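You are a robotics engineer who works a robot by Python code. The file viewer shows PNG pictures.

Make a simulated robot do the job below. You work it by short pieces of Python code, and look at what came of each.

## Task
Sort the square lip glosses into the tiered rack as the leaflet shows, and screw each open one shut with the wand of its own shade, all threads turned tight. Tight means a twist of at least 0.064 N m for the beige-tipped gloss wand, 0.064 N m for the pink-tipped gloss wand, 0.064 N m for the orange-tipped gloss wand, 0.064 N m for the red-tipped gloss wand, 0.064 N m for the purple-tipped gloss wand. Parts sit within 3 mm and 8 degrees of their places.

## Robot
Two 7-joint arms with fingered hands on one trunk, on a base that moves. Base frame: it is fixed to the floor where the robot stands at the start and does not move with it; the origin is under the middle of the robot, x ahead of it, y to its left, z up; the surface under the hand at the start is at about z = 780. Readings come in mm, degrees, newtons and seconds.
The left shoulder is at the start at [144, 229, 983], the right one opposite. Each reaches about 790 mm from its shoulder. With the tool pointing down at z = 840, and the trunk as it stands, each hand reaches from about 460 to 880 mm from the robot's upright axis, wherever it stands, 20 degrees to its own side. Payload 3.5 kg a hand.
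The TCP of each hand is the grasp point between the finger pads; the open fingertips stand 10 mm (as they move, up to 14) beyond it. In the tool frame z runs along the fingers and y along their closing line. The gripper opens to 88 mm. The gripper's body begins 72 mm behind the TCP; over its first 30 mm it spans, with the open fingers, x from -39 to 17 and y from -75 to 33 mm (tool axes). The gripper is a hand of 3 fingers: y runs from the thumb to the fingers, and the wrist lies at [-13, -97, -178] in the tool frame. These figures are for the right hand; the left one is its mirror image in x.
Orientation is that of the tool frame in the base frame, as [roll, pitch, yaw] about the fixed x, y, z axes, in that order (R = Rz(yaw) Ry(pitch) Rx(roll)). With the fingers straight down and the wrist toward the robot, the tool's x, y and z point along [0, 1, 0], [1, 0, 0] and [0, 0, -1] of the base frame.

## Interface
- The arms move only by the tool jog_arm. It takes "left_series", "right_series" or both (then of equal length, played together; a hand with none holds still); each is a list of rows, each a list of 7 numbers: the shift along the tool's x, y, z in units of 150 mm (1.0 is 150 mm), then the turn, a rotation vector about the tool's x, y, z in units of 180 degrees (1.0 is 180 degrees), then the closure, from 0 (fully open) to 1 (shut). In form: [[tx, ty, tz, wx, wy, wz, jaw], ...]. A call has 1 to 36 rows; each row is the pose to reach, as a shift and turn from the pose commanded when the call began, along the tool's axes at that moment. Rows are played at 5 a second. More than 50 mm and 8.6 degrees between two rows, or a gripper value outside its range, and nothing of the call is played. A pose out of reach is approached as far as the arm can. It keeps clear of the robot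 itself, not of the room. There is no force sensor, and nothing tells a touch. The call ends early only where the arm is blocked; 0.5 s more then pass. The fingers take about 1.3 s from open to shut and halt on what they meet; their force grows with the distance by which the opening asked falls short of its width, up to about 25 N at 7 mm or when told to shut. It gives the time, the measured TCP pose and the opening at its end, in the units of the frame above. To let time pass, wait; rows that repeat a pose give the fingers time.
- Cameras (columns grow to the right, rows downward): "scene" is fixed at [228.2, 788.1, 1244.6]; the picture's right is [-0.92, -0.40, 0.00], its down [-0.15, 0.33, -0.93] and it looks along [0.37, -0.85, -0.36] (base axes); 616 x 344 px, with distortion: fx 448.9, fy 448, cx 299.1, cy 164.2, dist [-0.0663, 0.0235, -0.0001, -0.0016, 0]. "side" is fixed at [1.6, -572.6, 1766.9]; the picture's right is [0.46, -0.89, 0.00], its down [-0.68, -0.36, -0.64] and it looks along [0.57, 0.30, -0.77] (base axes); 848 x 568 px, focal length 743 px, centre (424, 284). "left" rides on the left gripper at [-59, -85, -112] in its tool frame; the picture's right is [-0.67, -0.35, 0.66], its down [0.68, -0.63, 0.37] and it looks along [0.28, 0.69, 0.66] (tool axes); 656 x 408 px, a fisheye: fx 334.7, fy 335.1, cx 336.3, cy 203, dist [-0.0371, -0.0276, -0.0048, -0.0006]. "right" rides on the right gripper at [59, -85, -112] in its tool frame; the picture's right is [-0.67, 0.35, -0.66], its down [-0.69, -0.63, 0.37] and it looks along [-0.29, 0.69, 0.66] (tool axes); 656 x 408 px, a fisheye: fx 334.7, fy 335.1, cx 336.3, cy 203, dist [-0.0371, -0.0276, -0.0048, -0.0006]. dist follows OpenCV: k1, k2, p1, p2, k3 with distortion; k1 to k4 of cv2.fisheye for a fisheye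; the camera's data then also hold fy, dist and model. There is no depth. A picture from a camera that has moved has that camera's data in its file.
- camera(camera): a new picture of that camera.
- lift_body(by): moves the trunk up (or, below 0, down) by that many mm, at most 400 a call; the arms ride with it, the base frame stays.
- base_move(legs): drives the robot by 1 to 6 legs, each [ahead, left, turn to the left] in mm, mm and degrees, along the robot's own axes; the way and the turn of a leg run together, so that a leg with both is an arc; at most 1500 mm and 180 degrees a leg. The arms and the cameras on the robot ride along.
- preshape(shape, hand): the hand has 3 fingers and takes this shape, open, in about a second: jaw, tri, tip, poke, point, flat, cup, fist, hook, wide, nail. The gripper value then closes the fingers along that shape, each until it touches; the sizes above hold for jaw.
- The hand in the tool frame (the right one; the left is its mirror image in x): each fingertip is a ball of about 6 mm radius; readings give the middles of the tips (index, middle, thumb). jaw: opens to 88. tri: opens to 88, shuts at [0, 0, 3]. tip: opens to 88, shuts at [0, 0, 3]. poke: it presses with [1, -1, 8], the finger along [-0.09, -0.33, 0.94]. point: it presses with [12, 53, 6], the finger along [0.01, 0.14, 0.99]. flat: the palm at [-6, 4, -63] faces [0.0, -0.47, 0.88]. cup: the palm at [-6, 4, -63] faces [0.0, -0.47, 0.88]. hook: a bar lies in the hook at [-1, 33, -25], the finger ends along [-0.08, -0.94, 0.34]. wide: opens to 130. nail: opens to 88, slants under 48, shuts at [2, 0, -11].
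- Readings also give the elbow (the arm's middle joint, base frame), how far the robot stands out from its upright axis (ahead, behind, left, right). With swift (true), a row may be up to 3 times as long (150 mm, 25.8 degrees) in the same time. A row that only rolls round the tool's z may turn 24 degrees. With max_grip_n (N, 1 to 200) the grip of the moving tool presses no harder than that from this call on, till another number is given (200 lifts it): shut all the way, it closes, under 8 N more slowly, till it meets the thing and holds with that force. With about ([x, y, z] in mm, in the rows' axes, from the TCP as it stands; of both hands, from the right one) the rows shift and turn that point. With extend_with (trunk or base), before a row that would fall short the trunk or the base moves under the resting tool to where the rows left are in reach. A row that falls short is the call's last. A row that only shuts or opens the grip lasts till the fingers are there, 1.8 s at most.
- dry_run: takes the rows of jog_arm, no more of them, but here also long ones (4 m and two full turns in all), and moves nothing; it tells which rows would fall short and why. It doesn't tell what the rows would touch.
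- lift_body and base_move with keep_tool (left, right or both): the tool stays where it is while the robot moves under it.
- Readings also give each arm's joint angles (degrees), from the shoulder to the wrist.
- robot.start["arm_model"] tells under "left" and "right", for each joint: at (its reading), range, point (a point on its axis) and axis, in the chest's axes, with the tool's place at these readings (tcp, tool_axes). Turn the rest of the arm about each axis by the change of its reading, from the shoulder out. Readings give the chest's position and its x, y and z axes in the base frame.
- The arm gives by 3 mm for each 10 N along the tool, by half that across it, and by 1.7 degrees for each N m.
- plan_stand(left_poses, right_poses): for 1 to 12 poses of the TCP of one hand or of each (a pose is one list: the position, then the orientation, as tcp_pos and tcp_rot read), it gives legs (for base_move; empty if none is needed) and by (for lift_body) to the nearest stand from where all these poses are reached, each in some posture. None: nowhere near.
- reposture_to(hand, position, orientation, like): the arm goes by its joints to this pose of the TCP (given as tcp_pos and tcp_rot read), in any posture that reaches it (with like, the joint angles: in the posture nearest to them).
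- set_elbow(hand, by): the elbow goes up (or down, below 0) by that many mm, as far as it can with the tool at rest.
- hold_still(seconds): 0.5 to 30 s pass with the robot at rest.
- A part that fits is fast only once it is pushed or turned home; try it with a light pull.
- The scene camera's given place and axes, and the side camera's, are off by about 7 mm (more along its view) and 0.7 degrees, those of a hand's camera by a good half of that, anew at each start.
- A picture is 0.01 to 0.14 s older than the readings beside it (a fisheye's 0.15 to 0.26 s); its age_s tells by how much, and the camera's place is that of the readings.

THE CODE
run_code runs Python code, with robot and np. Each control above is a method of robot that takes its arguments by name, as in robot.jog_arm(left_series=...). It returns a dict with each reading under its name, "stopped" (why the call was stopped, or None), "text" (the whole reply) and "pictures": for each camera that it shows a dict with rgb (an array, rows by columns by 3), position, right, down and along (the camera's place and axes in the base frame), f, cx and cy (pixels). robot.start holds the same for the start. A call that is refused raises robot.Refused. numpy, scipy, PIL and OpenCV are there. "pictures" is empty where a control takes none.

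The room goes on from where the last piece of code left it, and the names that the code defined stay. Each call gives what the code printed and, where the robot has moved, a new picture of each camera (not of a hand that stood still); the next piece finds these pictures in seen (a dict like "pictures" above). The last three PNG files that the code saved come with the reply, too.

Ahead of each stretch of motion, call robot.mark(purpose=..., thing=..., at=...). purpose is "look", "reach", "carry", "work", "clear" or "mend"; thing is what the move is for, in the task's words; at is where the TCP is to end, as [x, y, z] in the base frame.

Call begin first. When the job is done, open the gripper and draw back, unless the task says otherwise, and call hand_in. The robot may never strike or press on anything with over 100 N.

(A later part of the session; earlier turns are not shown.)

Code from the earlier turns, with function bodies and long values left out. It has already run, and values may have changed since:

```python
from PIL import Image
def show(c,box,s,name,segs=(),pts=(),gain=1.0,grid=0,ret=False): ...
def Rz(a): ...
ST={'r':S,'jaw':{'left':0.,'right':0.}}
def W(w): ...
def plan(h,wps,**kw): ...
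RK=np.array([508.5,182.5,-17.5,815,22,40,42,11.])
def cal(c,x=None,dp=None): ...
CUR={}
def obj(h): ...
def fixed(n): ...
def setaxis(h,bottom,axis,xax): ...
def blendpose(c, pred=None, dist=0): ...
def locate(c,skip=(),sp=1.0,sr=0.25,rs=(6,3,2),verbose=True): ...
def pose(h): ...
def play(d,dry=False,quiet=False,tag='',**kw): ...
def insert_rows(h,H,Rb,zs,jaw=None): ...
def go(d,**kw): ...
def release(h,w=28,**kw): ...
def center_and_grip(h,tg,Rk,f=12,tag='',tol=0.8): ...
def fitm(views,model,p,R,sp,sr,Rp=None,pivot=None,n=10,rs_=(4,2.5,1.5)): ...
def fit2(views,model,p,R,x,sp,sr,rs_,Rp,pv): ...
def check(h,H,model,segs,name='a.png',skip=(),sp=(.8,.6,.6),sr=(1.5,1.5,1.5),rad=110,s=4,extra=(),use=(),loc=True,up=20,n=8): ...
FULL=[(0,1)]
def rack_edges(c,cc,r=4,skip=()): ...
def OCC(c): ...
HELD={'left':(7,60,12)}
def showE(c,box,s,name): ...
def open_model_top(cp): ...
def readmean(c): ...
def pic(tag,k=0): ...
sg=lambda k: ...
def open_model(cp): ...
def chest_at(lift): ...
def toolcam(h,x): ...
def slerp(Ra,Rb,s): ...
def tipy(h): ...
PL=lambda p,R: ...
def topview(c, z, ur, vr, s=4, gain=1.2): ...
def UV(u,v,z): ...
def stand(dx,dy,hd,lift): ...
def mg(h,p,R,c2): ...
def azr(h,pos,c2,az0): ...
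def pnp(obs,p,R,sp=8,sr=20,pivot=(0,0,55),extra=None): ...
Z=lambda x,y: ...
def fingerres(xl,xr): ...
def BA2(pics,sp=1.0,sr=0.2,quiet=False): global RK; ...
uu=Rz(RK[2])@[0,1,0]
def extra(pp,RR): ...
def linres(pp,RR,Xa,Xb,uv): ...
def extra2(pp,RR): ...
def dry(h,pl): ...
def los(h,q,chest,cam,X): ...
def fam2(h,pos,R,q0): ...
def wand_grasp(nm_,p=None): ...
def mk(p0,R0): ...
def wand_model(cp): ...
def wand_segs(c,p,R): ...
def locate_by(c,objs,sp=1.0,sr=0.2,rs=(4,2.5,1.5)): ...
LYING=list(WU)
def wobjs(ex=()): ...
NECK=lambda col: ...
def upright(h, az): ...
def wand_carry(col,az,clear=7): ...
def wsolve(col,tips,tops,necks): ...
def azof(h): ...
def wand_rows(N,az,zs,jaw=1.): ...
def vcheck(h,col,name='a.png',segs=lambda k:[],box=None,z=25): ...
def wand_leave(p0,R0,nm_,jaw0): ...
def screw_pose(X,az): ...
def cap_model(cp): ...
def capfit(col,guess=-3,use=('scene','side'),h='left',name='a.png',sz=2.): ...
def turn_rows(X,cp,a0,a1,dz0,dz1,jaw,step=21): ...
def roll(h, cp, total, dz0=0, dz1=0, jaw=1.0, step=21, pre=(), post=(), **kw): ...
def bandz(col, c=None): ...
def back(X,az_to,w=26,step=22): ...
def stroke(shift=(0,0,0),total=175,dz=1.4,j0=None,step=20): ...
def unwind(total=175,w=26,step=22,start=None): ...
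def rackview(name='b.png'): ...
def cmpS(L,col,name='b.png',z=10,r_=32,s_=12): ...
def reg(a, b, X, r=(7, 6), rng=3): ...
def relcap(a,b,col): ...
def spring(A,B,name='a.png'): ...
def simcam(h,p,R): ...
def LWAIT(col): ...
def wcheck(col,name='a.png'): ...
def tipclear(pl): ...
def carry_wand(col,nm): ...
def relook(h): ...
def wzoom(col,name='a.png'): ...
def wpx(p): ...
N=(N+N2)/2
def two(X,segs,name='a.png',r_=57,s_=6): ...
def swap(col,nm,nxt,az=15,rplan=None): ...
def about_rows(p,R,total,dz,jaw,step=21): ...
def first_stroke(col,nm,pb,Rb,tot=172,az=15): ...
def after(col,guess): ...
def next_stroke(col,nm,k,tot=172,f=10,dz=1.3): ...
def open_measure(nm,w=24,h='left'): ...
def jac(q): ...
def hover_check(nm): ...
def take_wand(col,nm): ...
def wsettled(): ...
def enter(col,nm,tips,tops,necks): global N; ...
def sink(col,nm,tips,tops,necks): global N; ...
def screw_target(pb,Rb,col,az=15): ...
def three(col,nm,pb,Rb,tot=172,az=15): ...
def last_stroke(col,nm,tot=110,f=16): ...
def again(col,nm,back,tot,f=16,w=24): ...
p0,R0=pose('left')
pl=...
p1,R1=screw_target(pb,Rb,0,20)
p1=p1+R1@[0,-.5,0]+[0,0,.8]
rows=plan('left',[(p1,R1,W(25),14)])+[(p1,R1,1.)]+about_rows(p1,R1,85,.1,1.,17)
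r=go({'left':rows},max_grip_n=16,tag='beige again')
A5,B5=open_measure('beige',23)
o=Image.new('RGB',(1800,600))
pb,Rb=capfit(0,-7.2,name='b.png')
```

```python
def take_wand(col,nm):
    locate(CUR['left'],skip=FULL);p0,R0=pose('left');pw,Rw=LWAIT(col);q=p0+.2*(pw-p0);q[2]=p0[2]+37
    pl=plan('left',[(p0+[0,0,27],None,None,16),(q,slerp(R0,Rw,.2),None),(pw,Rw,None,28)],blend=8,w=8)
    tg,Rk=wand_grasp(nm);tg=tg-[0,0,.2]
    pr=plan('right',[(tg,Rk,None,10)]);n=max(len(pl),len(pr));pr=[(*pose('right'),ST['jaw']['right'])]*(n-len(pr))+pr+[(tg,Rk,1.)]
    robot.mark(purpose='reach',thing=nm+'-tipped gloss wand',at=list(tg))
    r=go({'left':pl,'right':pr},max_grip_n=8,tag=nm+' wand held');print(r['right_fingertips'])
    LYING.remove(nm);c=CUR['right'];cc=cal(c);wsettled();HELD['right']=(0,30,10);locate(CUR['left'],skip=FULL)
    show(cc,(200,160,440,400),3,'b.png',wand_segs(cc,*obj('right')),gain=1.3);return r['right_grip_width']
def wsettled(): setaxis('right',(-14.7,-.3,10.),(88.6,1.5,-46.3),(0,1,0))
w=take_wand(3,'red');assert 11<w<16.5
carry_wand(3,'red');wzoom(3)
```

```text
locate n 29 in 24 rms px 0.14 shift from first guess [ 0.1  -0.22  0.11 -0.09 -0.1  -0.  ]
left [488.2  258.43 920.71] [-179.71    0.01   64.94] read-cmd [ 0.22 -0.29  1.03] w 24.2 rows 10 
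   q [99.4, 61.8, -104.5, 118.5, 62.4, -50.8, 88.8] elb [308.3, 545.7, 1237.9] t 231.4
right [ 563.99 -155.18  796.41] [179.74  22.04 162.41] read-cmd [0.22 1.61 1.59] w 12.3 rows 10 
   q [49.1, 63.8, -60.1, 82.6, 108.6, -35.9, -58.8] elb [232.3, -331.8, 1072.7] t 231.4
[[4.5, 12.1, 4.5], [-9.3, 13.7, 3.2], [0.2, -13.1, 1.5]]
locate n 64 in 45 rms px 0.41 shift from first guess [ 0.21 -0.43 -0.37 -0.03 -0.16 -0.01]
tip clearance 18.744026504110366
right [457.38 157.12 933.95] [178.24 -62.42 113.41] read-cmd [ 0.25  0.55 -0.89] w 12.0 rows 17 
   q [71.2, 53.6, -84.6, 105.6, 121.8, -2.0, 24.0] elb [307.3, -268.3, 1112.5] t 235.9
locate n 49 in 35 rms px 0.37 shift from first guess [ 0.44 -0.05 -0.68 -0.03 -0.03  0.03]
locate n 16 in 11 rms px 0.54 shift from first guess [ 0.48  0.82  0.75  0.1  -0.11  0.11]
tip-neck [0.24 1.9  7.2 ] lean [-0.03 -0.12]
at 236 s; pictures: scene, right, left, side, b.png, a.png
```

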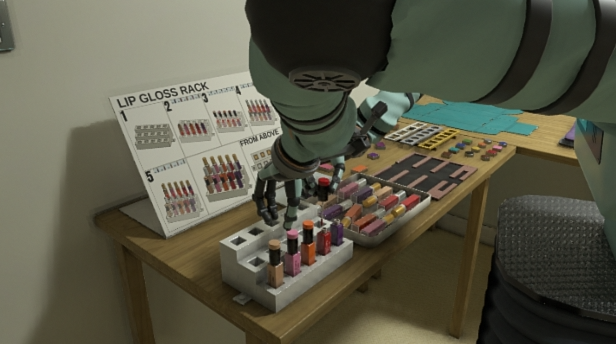

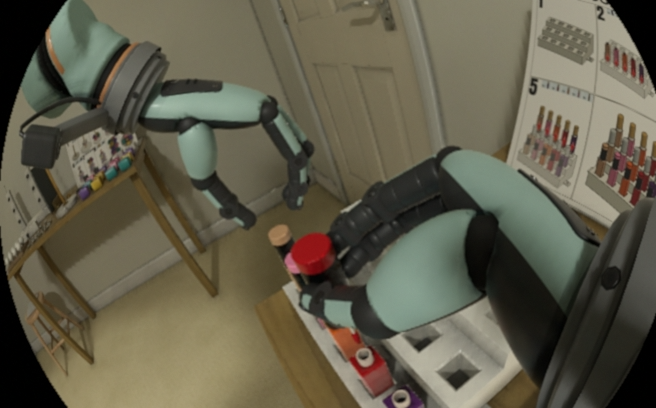

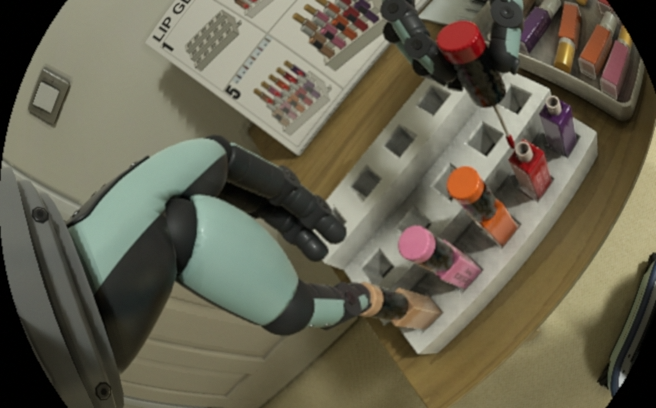

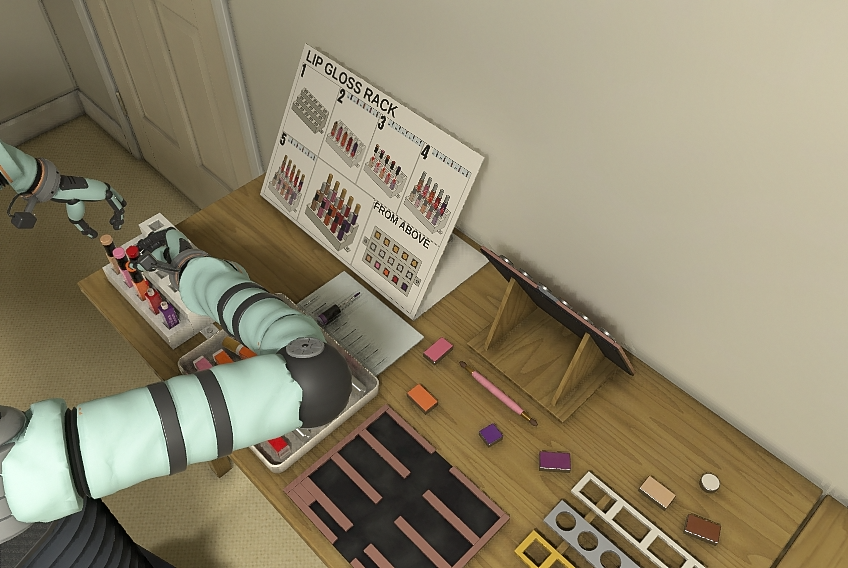

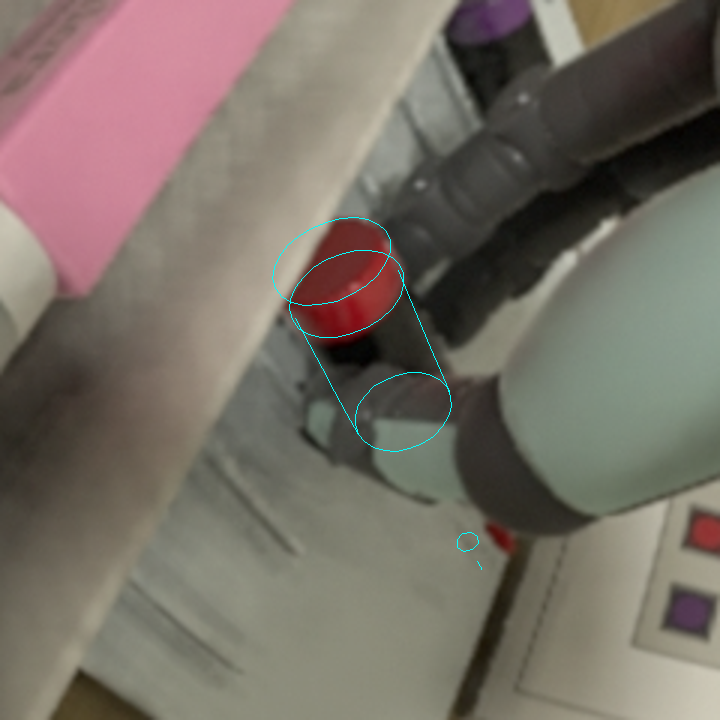

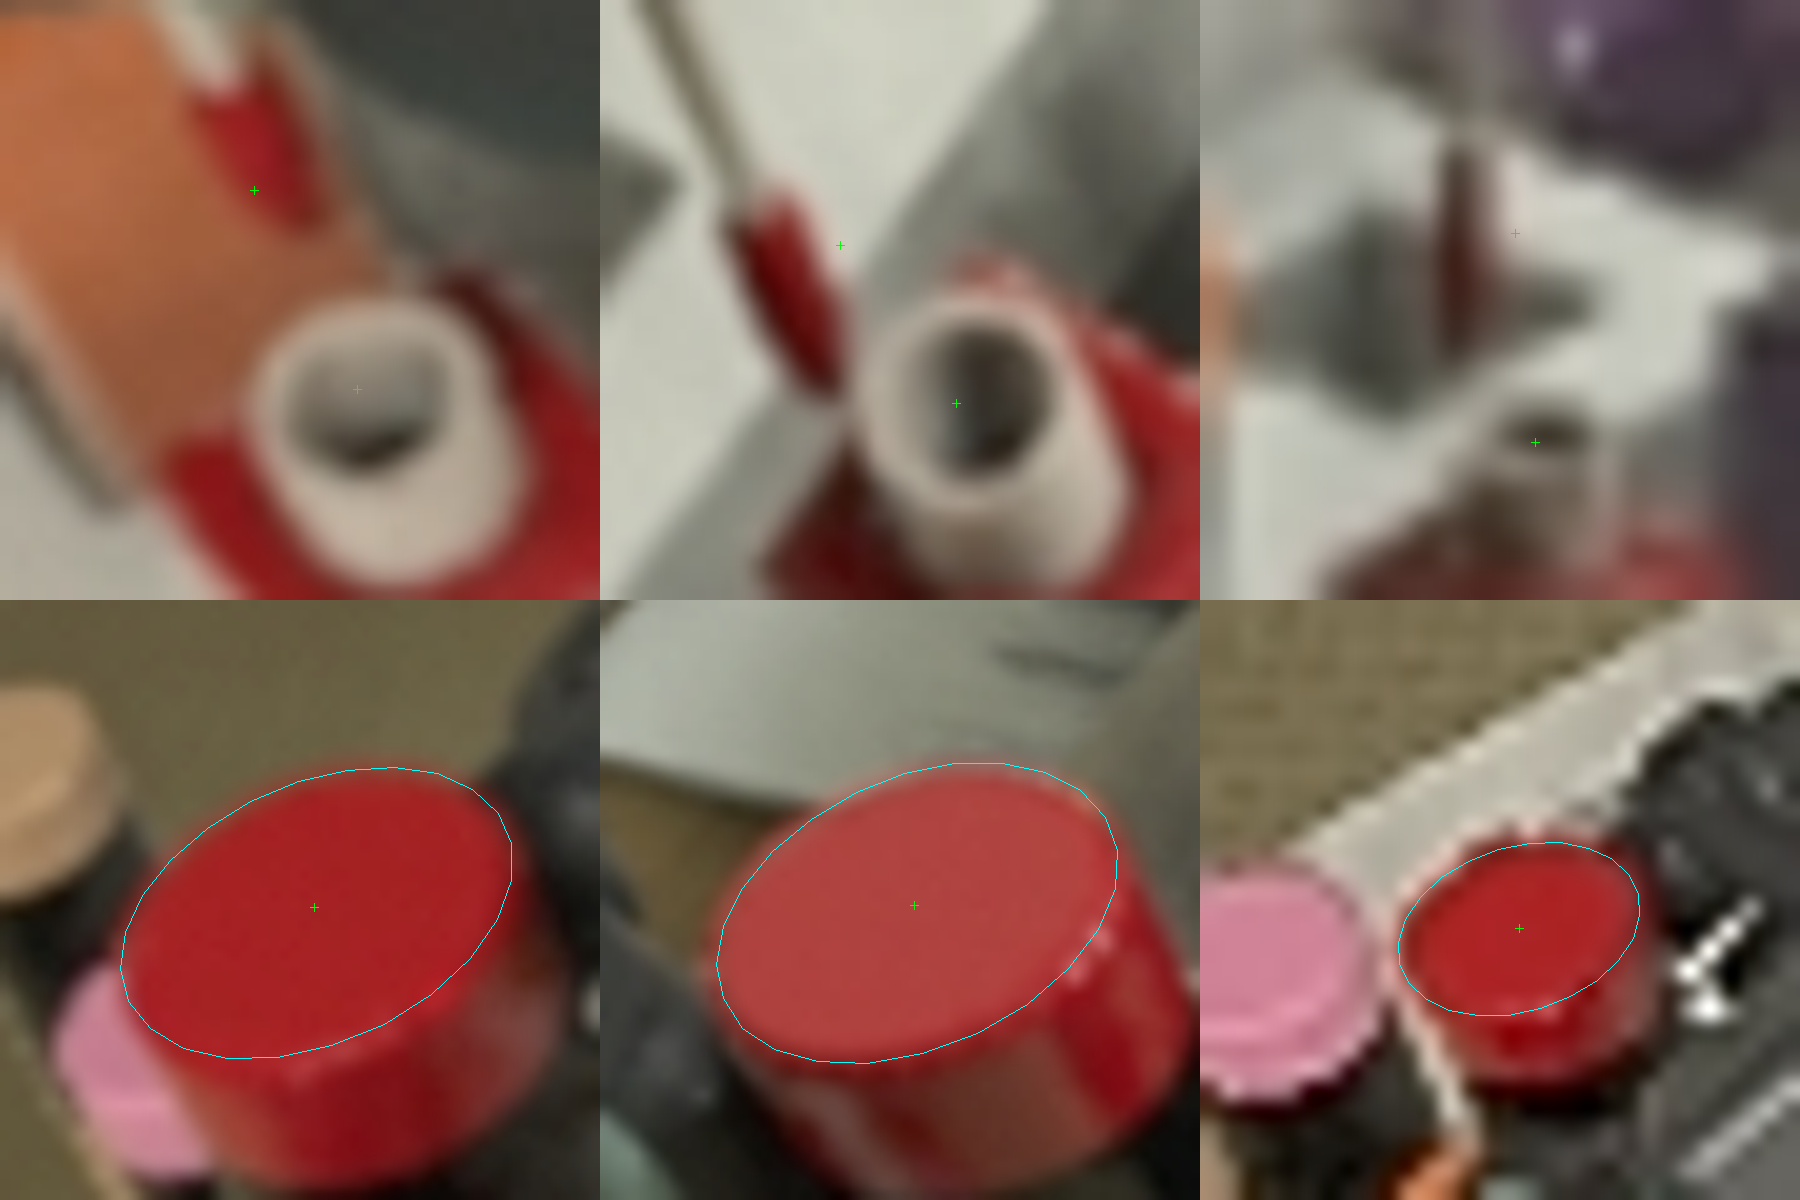

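```python
enter(3,'red',[(262,145),(790,295),(1468,250)],[(312,907),(912,907),(1517,922)],[(366,397),(973,400),(1545,432)])
```

```text
neck-model [-0.2  -0.64  0.2 ] [array([-0.3,  0.2]), array([-0.3, -0.6]), array([-0. ,  0.1])]
pnp res [-1.73 -0.66 -0.39 -1.81  0.51 -0.3   0.65  0.24  0.22  0.98  0.27  0.7 ] x [ 0.51  0.58 -0.19  1.27 -1.17 -0.  ]
in hand [-14.63   0.79  10.57] axis [ 88.02  -1.22 -47.45] xaxis [ 1.08 99.99 -0.58]
tip-neck [1.57 5.02 6.84] lean [-0.76 -1.68]
direct [ 1.79  4.84 13.15] [array([-0.2, -0.1]), array([-0.3, -0.5]), array([0.1, 0.2])] direct-model [ 0.31 -0.07 -0.68]
right [455.99 155.48 922.94] [-178.4   -61.55  110.51] read-cmd [-0.33 -0.33 -0.8 ] w 11.0 rows 5 
   q [71.9, 53.2, -86.6, 105.0, 121.7, -2.0, 24.7] elb [310.0, -267.9, 1114.6] t 237.4
locate n 43 in 29 rms px 0.45 shift from first guess [ 0.07 -0.28 -0.09  0.03 -0.05 -0.03]
locate n 15 in 11 rms px 0.35 shift from first guess [-0.61 -0.49  0.89  0.17 -0.12  0.07]
tip-neck [-0.85 -0.98 -3.79] lean [-0.08 -0.07]
at 237 s; pictures: scene, right, side, a.png
```

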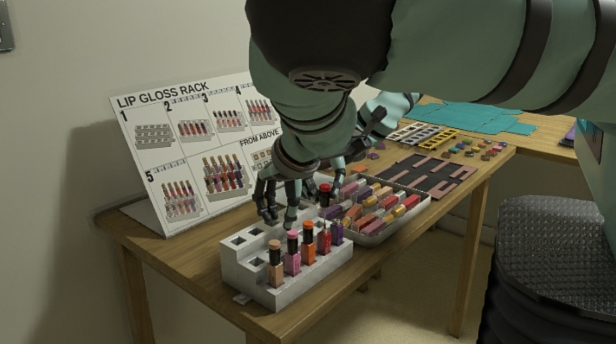

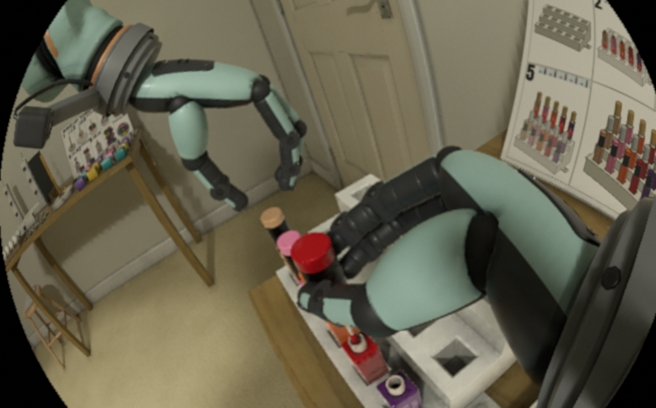

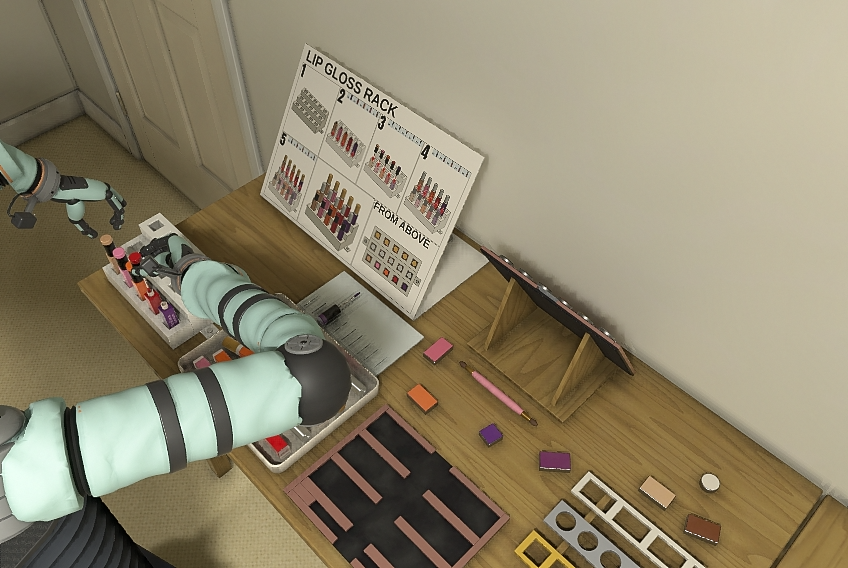

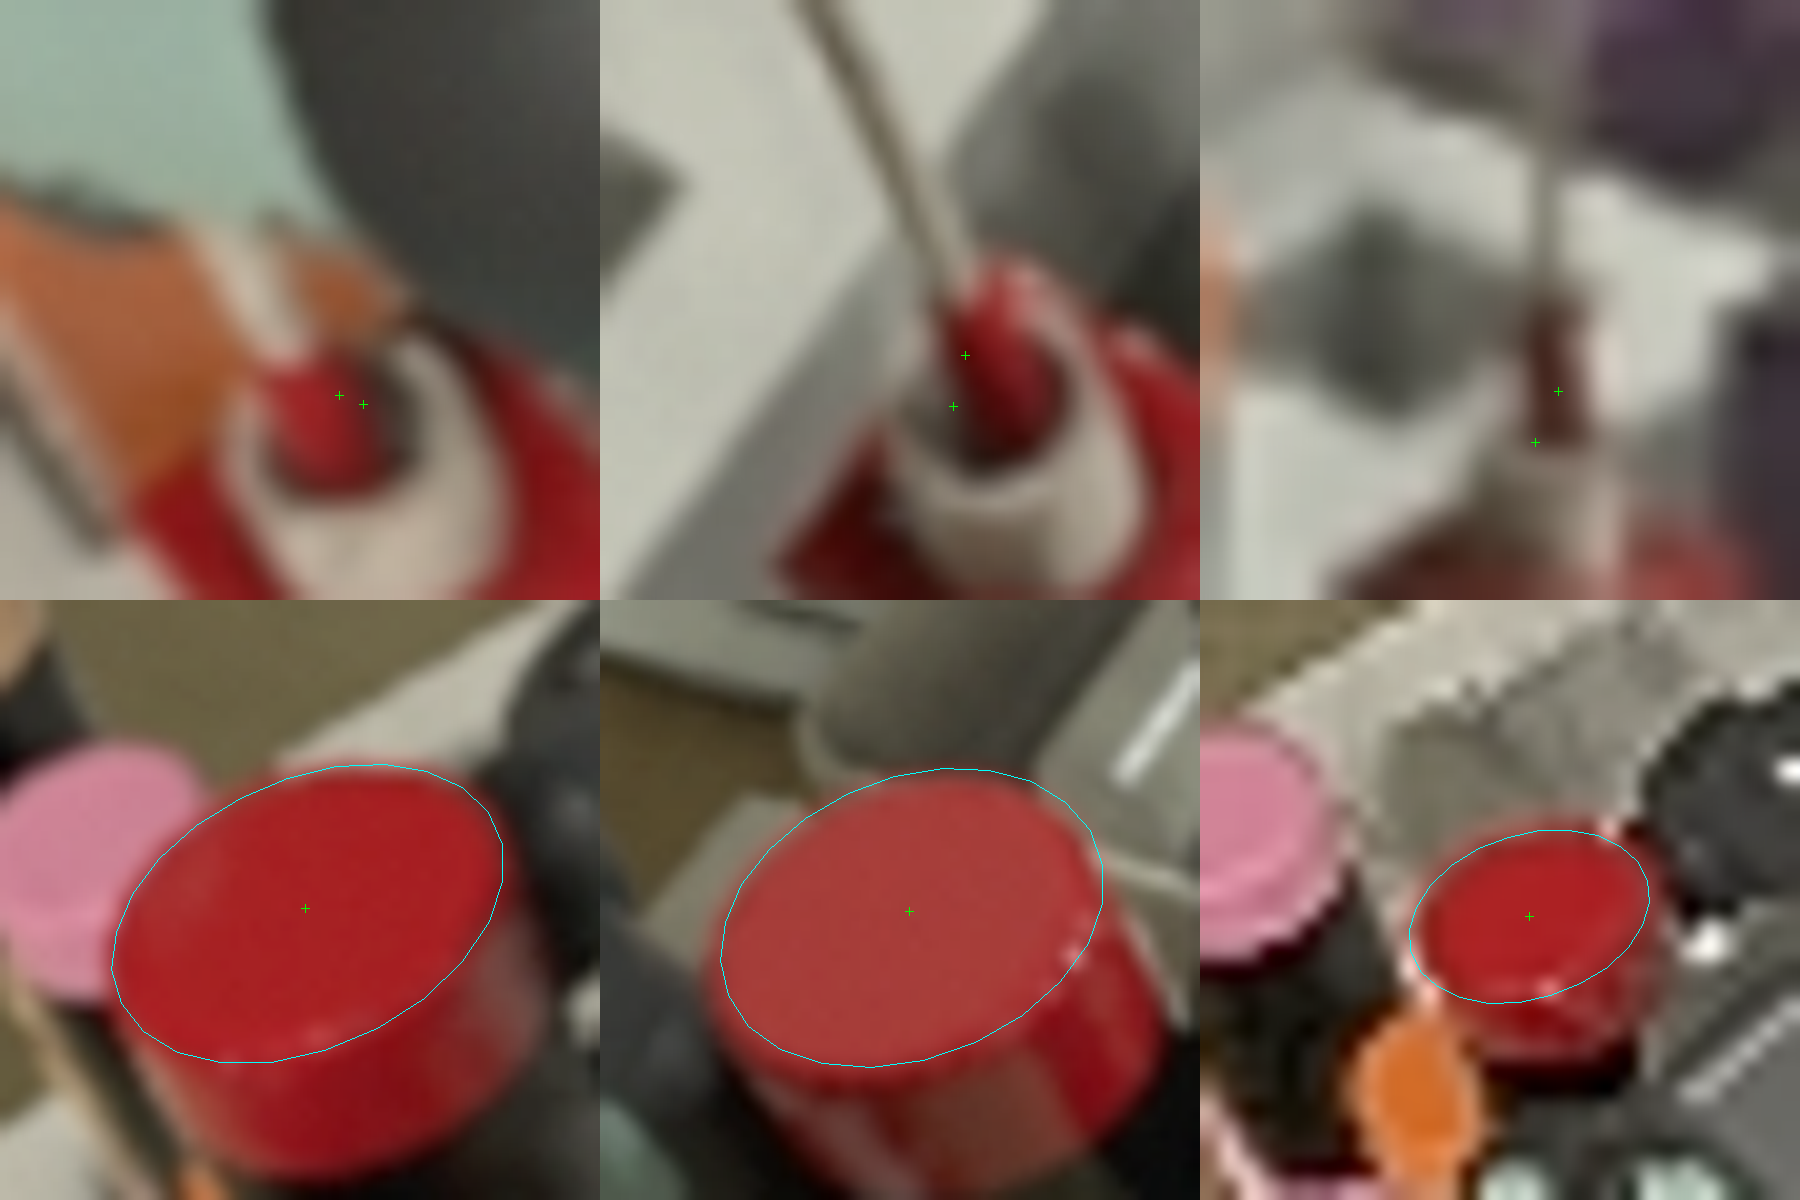

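```python
N=N+Rz(RK[2])@np.array([.7,.7,0])
sink(3,'red',[(320,415),(995,360),(1560,385)],[(305,905),(897,920),(1530,910)],[(335,425),(988,395),(1550,435)])
```

```text
neck-model [-1.25 -0.56  0.74] [array([ 0.4, -0.2]), array([-0.5,  0.4]), array([ 0.3, -0. ])]
pnp res [ 0.31  0.23 -0.49  0.25  1.15  0.72  0.11 -0.82  0.61 -0.05 -0.12  0.18] x [ 0.    0.3  -0.1  -0.35  1.08 -0.  ]
in hand [-14.57   0.61  10.88] axis [ 87.95   0.76 -47.58] xaxis [ -0.67 100.     0.36]
tip-neck [-0.75 -0.88 -4.62] lean [0.85 0.59]
right [456.07 155.44 875.52] [179.34 -61.54 112.53] read-cmd [-0.12 -0.62 -1.57] w 10.9 rows 7 
   q [58.7, 48.1, -76.5, 98.6, 119.2, -8.0, 18.7] elb [287.2, -263.0, 1050.9] t 239.3
locate n 45 in 32 rms px 0.47 shift from first guess [ 0.25 -0.37 -0.38  0.05 -0.07 -0.03]
foot-neck [-0.47 -0.53 -2.58]
at 239 s; pictures: scene, right, side, a.png
```

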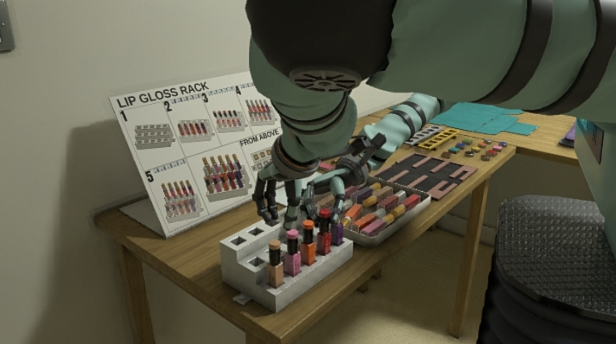

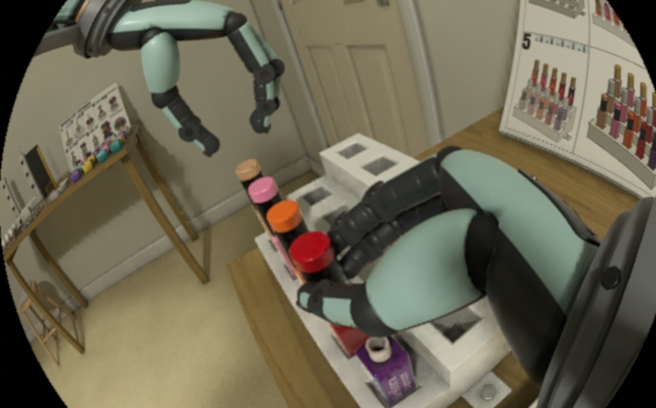

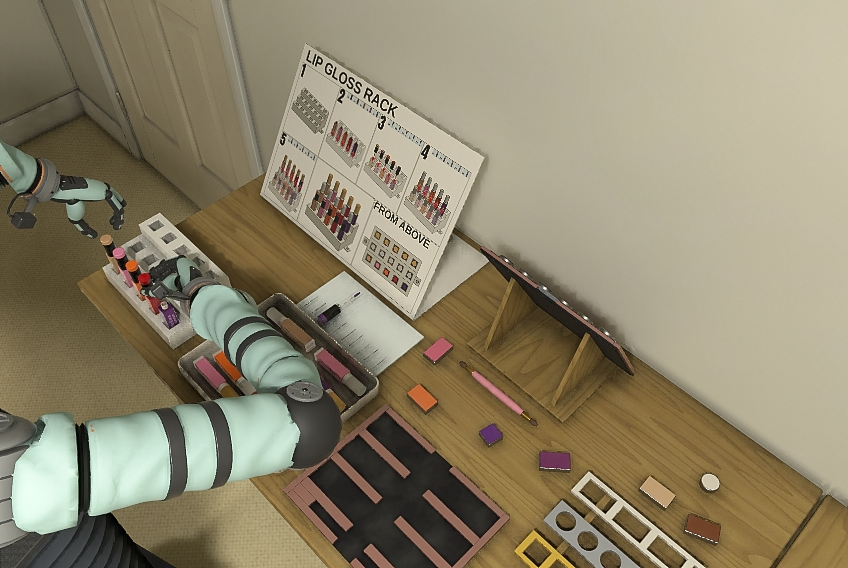

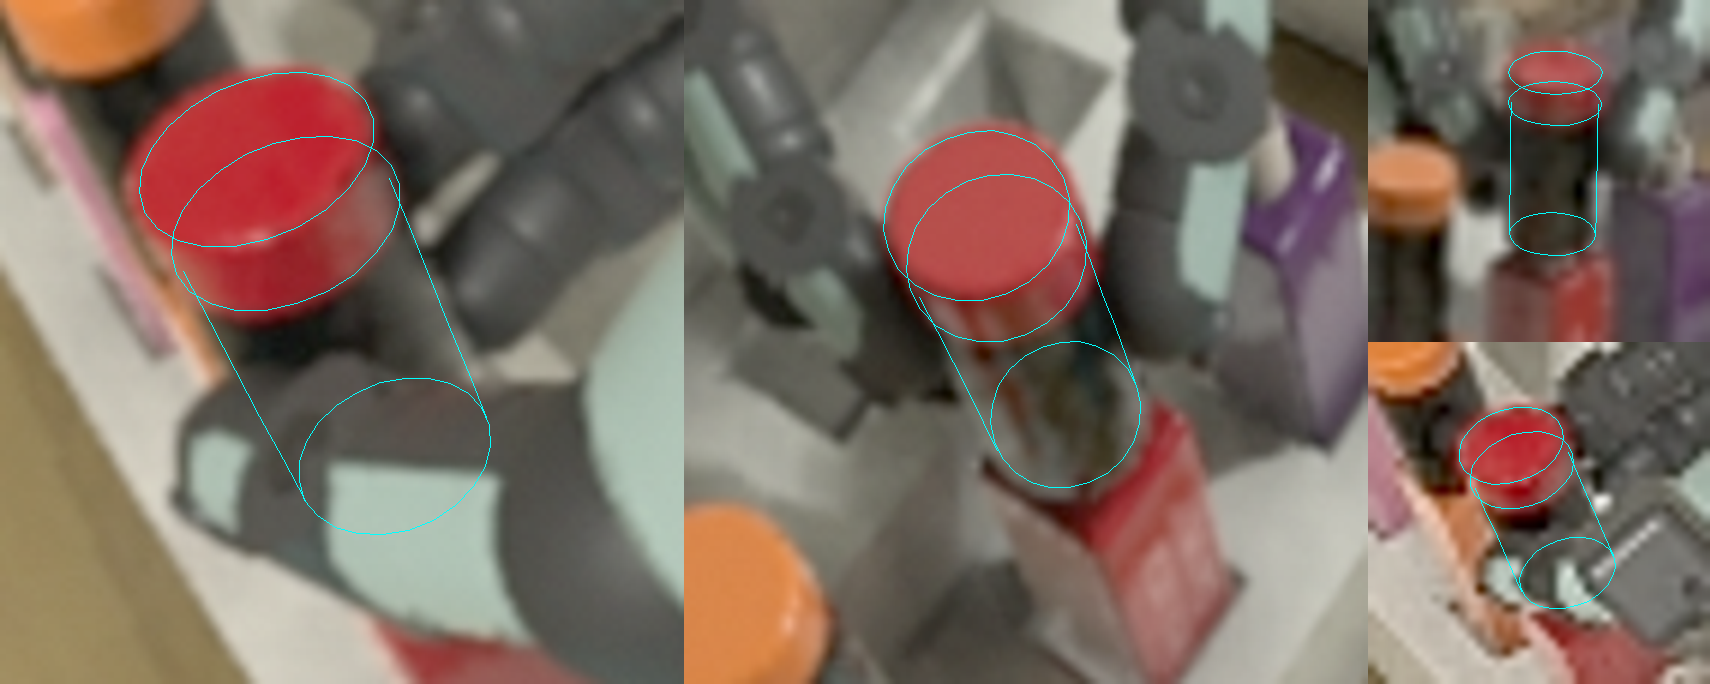

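```python
pb,Rb=swap(3,'red','purple')
p1,R1=screw_target(pb,Rb,3);down=plan('left',[(p1,R1,W(25),14)])
for tot in(178,172,165): print(tot,dry('left',down+about_rows(p1,R1,tot,1.4,W(25))))
```

```text
hand gap [119, 128, 140, 156, 168, 170, 172, 175, 181, 188, 201, 221, 243, 260, 271, 283, 288]
left [456.9  156.69 914.42] [179.88  -0.19 104.89] read-cmd [-0.41  0.21 -0.72] w 25.6 rows 17 
   q [106.3, 31.6, -103.1, 111.7, 86.4, -94.8, 154.6] elb [363.8, 393.2, 1237.6] t 249.0
right [587.07 -83.66 820.26] [179.96  21.78 162.17] read-cmd [ 0.22 -0.41  0.21] w 22.2 rows 17 
   q [60.8, 58.5, -70.1, 83.5, 97.4, -34.4, -40.0] elb [272.2, -301.8, 1092.7] t 249.0
locate n 55 in 34 rms px 0.46 shift from first guess [ 0.74  0.01  0.17 -0.24 -0.21  0.02]
fit n 107/120 in 94 x [-0.19  0.57 -0.35  0.3   0.1   0.  ] sd [0.28 0.38 0.36 0.68 0.59 0.01] costs [np.float64(38.5), np.float64(38.5), np.float64(38.5), np.float64(38.5)]
cap foot - neck top [-0.34  0.47 -2.85] lean [ 0.1 -0.3]
178 every row is in reach
172 every row is in reach
165 every row is in reach
at 249 s; pictures: scene, right, left, side, a.png
```

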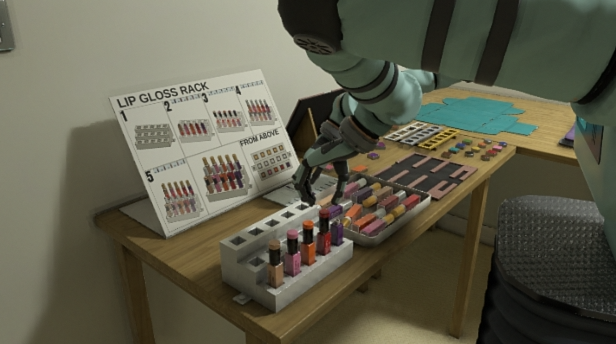

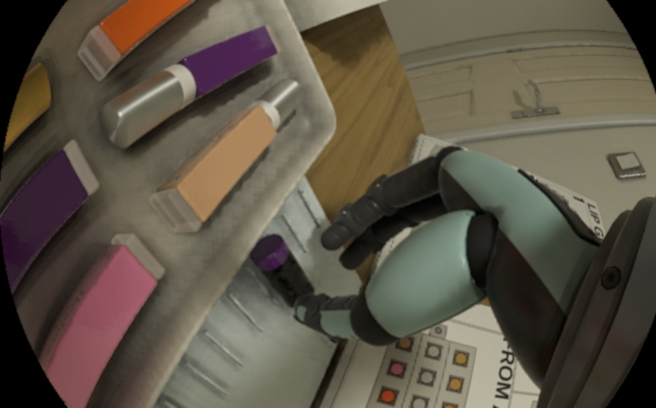

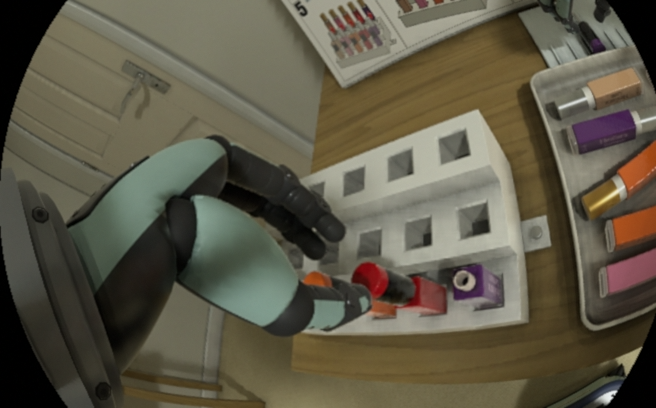

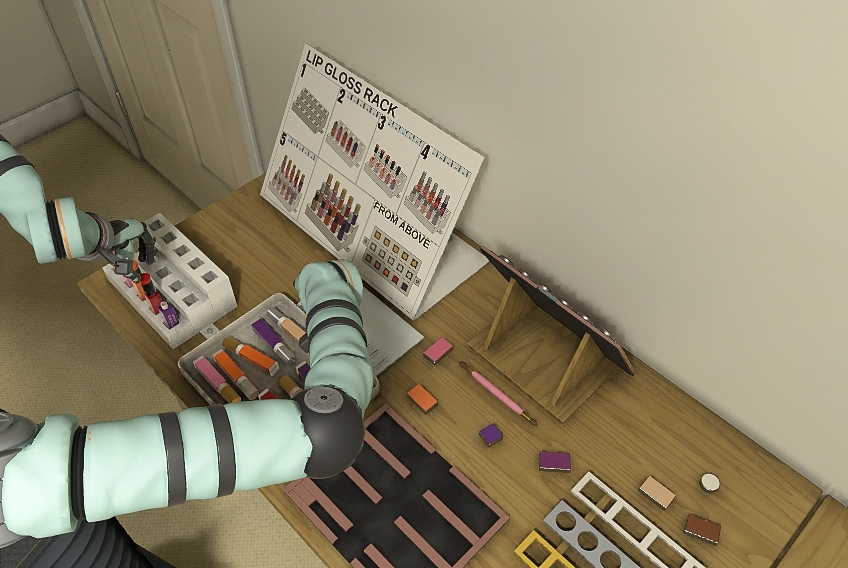

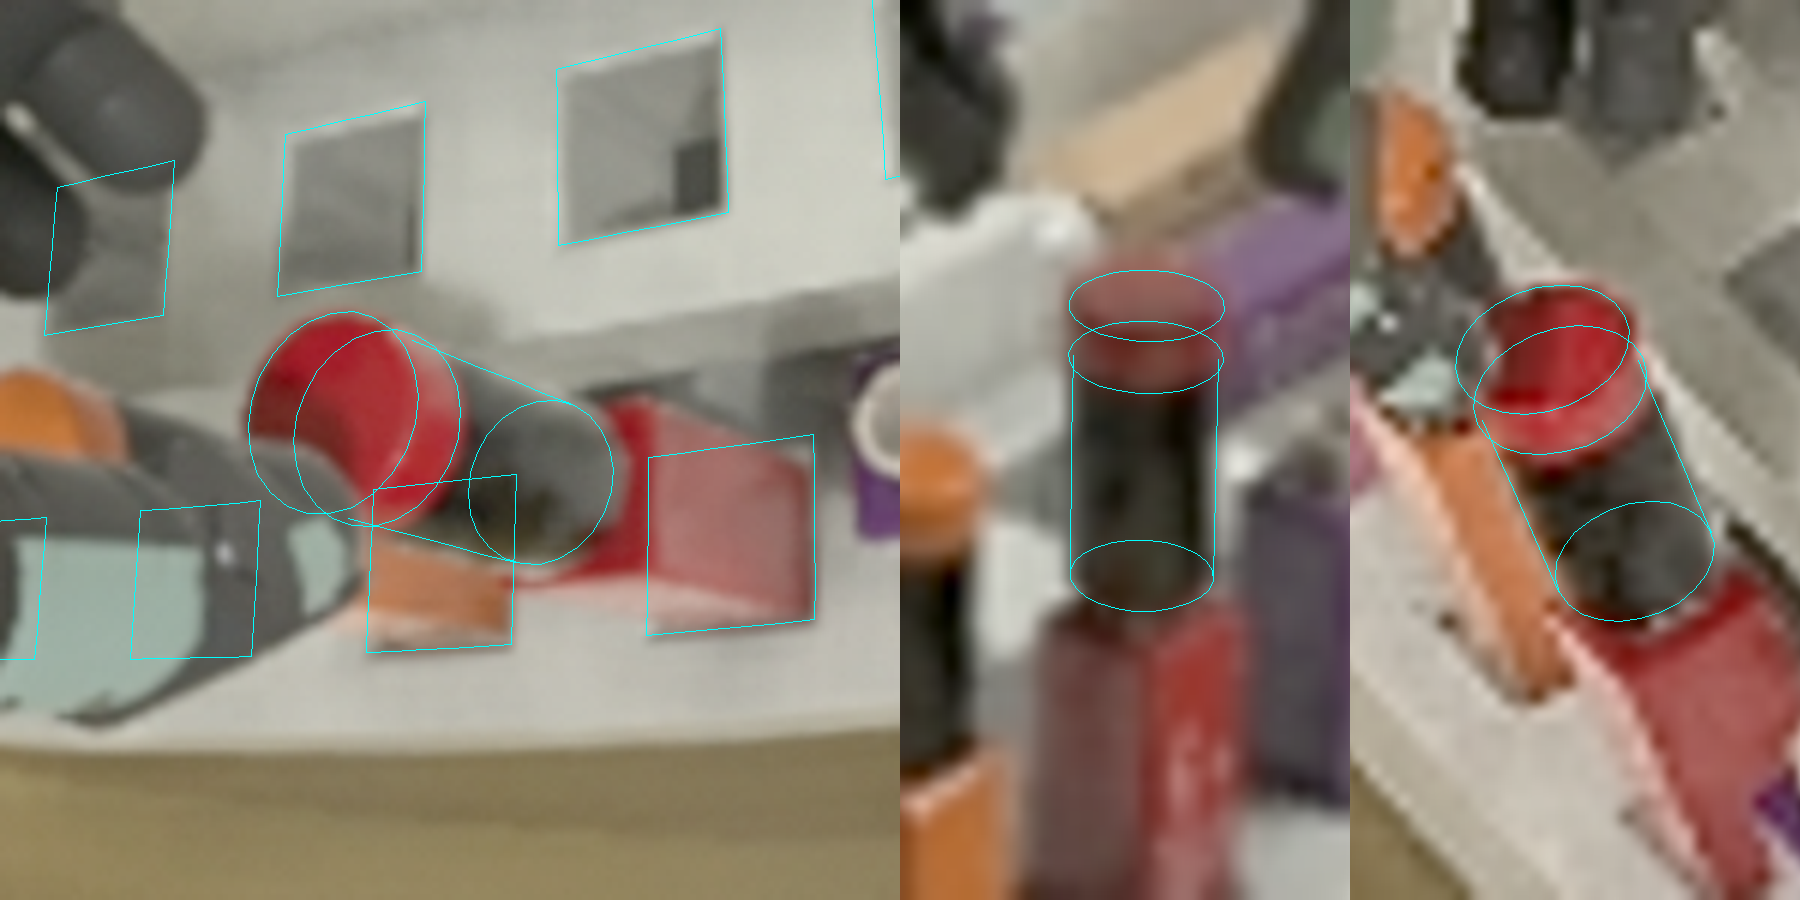

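```python
pb,Rb=three(3,'red',pb,Rb,174)
```

```text
left [457.23 156.71 882.29] [-179.85    0.07  105.14] read-cmd [-1.16 -0.13  0.38] w 23.2 rows 23 
   q [118.7, 22.5, -121.7, 109.5, 82.4, -72.6, 159.1] elb [352.5, 332.5, 1278.9] t 255.5
locate n 43 in 26 rms px 0.5 shift from first guess [ 0.08 -0.57  0.16 -0.01 -0.1  -0.37]
fit n 96/120 in 81 x [ 0.77  0.32 -0.19  0.05  1.07  0.  ] sd [0.35 0.37 0.35 0.65 0.69 0.01] costs [np.float64(49.7), np.float64(49.8), np.float64(49.8), np.float64(49.8)]
cap foot - neck top [ 0.72  0.56 -4.19] lean [ 1.07 -0.05]
cap in tool - wanted [ 0.8   0.44 -0.18]
left [457.53 156.23 881.3 ] [-179.86    0.04  104.93] read-cmd [-1.44  1.64  0.14] w 24.6 rows 19 
   q [119.9, 20.7, -123.9, 108.8, 82.0, -69.9, 159.3] elb [347.9, 321.6, 1288.3] t 261.4
locate n 43 in 23 rms px 0.44 shift from first guess [-0.11 -0.38  0.02 -0.25 -0.11  0.1 ]
fit n 95/120 in 79 x [ 0.5   0.16 -0.22 -0.65  0.72 -0.  ] sd [0.34 0.36 0.36 0.65 0.67 0.01] costs [np.float64(49.7), np.float64(49.7), np.float64(49.8), np.float64(50.9)]
cap foot - neck top [ 0.47  0.38 -5.52] lean [0.72 0.65]
cap in tool - wanted [ 1.17  0.63 -0.3 ]
left [457.15 156.6  879.75] [-179.83    0.08  105.07] read-cmd [-1.6   1.03 -0.69] w 23.9 rows 20 
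   q [117.1, 22.0, -121.7, 108.4, 81.7, -72.8, 158.6] elb [351.8, 334.3, 1276.8] t 266.9
locate n 38 in 19 rms px 0.45 shift from first guess [ 0.07 -0.83 -0.84 -0.06  0.15 -0.58]
fit n 95/120 in 80 x [ 1.07 -0.62 -1.09  0.5   0.83  0.  ] sd [0.34 0.34 0.36 0.67 0.65 0.01] costs [np.float64(52.5), np.float64(53.0), np.float64(53.8), np.float64(54.5)]
cap foot - neck top [ 1.29 -0.28 -7.74] lean [ 0.83 -0.5 ]
cap in tool - wanted [ 0.24  0.79 -0.53]
at 267 s; pictures: scene, left, side, b.png, a.png
```

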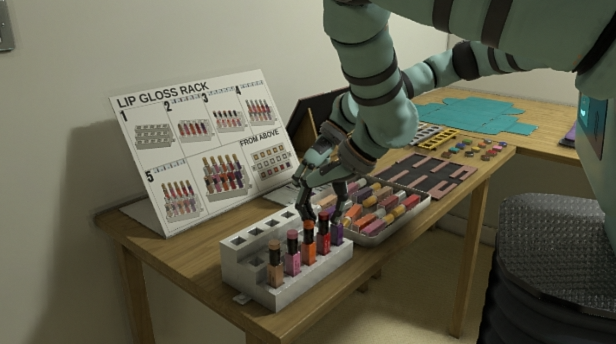

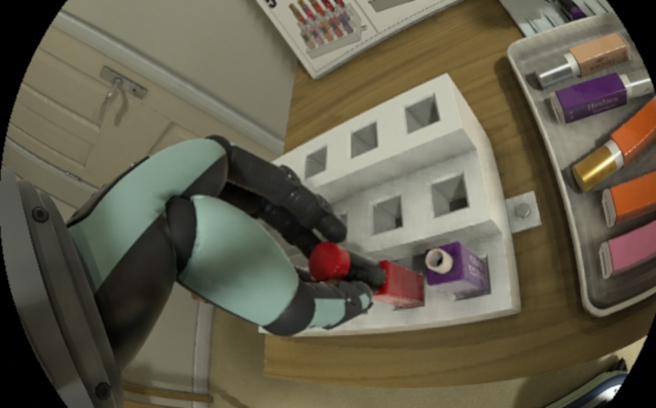

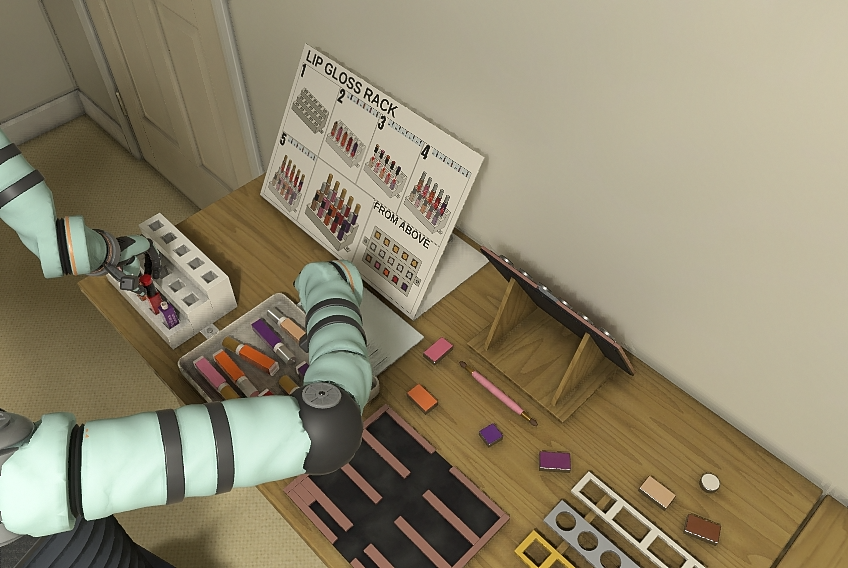

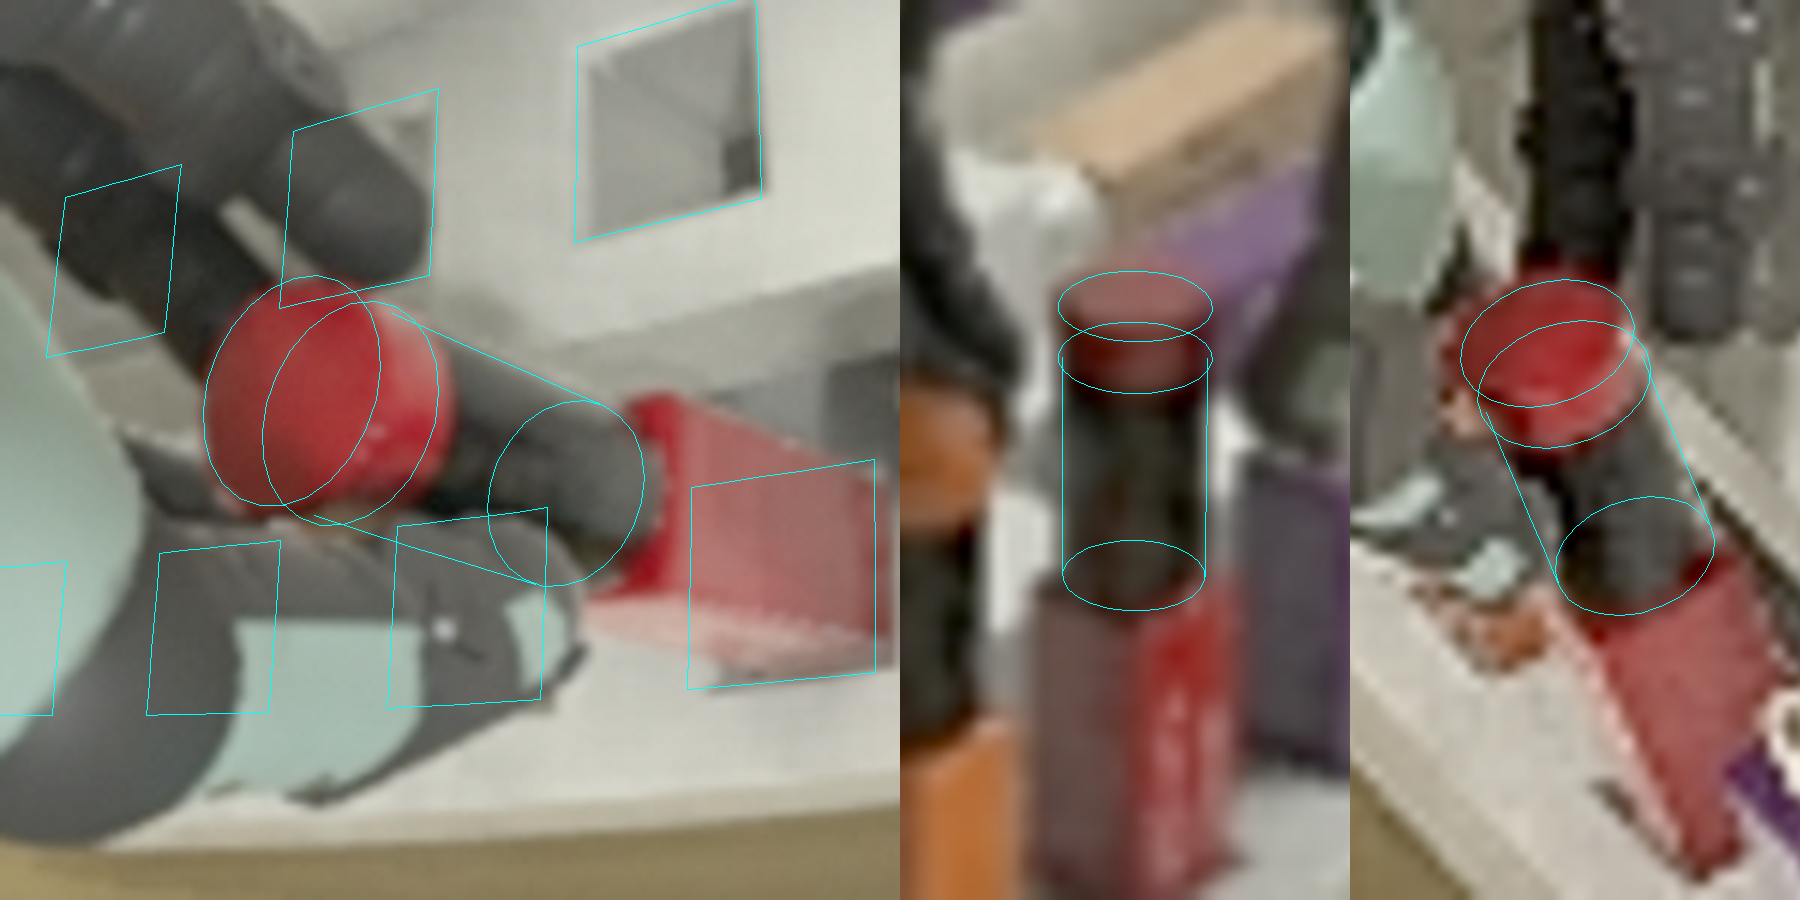

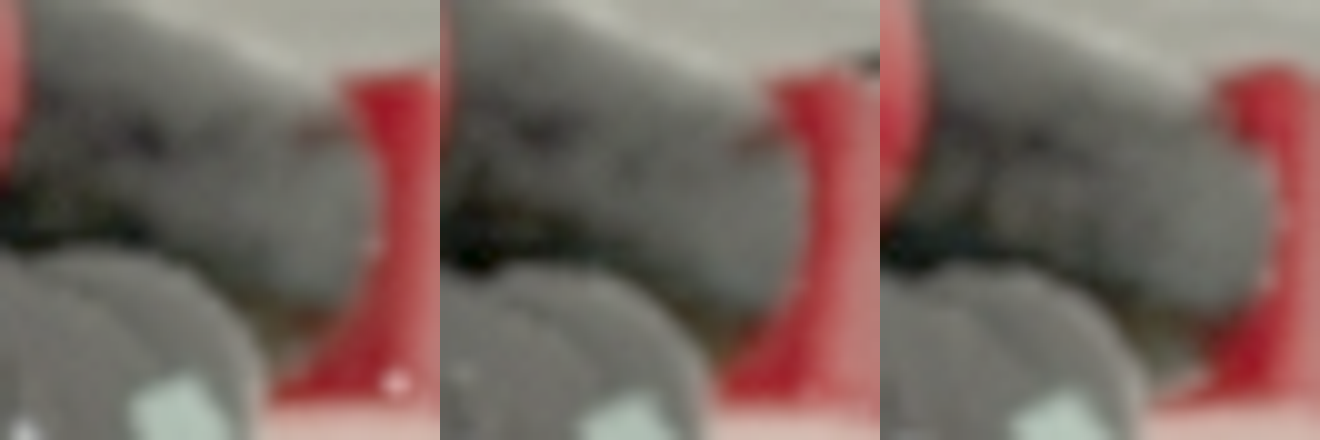

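```python
A6,B6=last_stroke(3,'red',133,16)
```

```text
left [454.95 160.34 878.9 ] [179.99   0.07 -27.92] read-cmd [-0.2   2.39  0.64] w 8.1 rows 8 
   q [113.5, 30.1, -132.3, 84.0, -7.7, 48.0, 55.5] elb [360.3, 385.7, 1261.8] t 269.5
tips [[-8.9, 12.3, 4.1], [9.3, 2.1, 0.0], [-5.9, -10.0, 1.0]]
[[-5.3, 17.8, 2.9], [9.0, 19.4, 3.3], [-1.3, -18.0, 2.4]] [-0.1 -0.1 -0.1  0.   0.1  0.   0.2]
n 257 med px 0.20815321391191333 tcp shift [-1.47 -0.05 -0.39] turn deg x100 [6.8  3.37 3.77] sd [0.9  0.61 0.76] twist Nm -0.022
load deflection in tool axes: mm [ 1.27 -0.73 -0.39] deg x100 [-4.44  6.15  3.77]
at 271 s; pictures: scene, left, side, a.png
```

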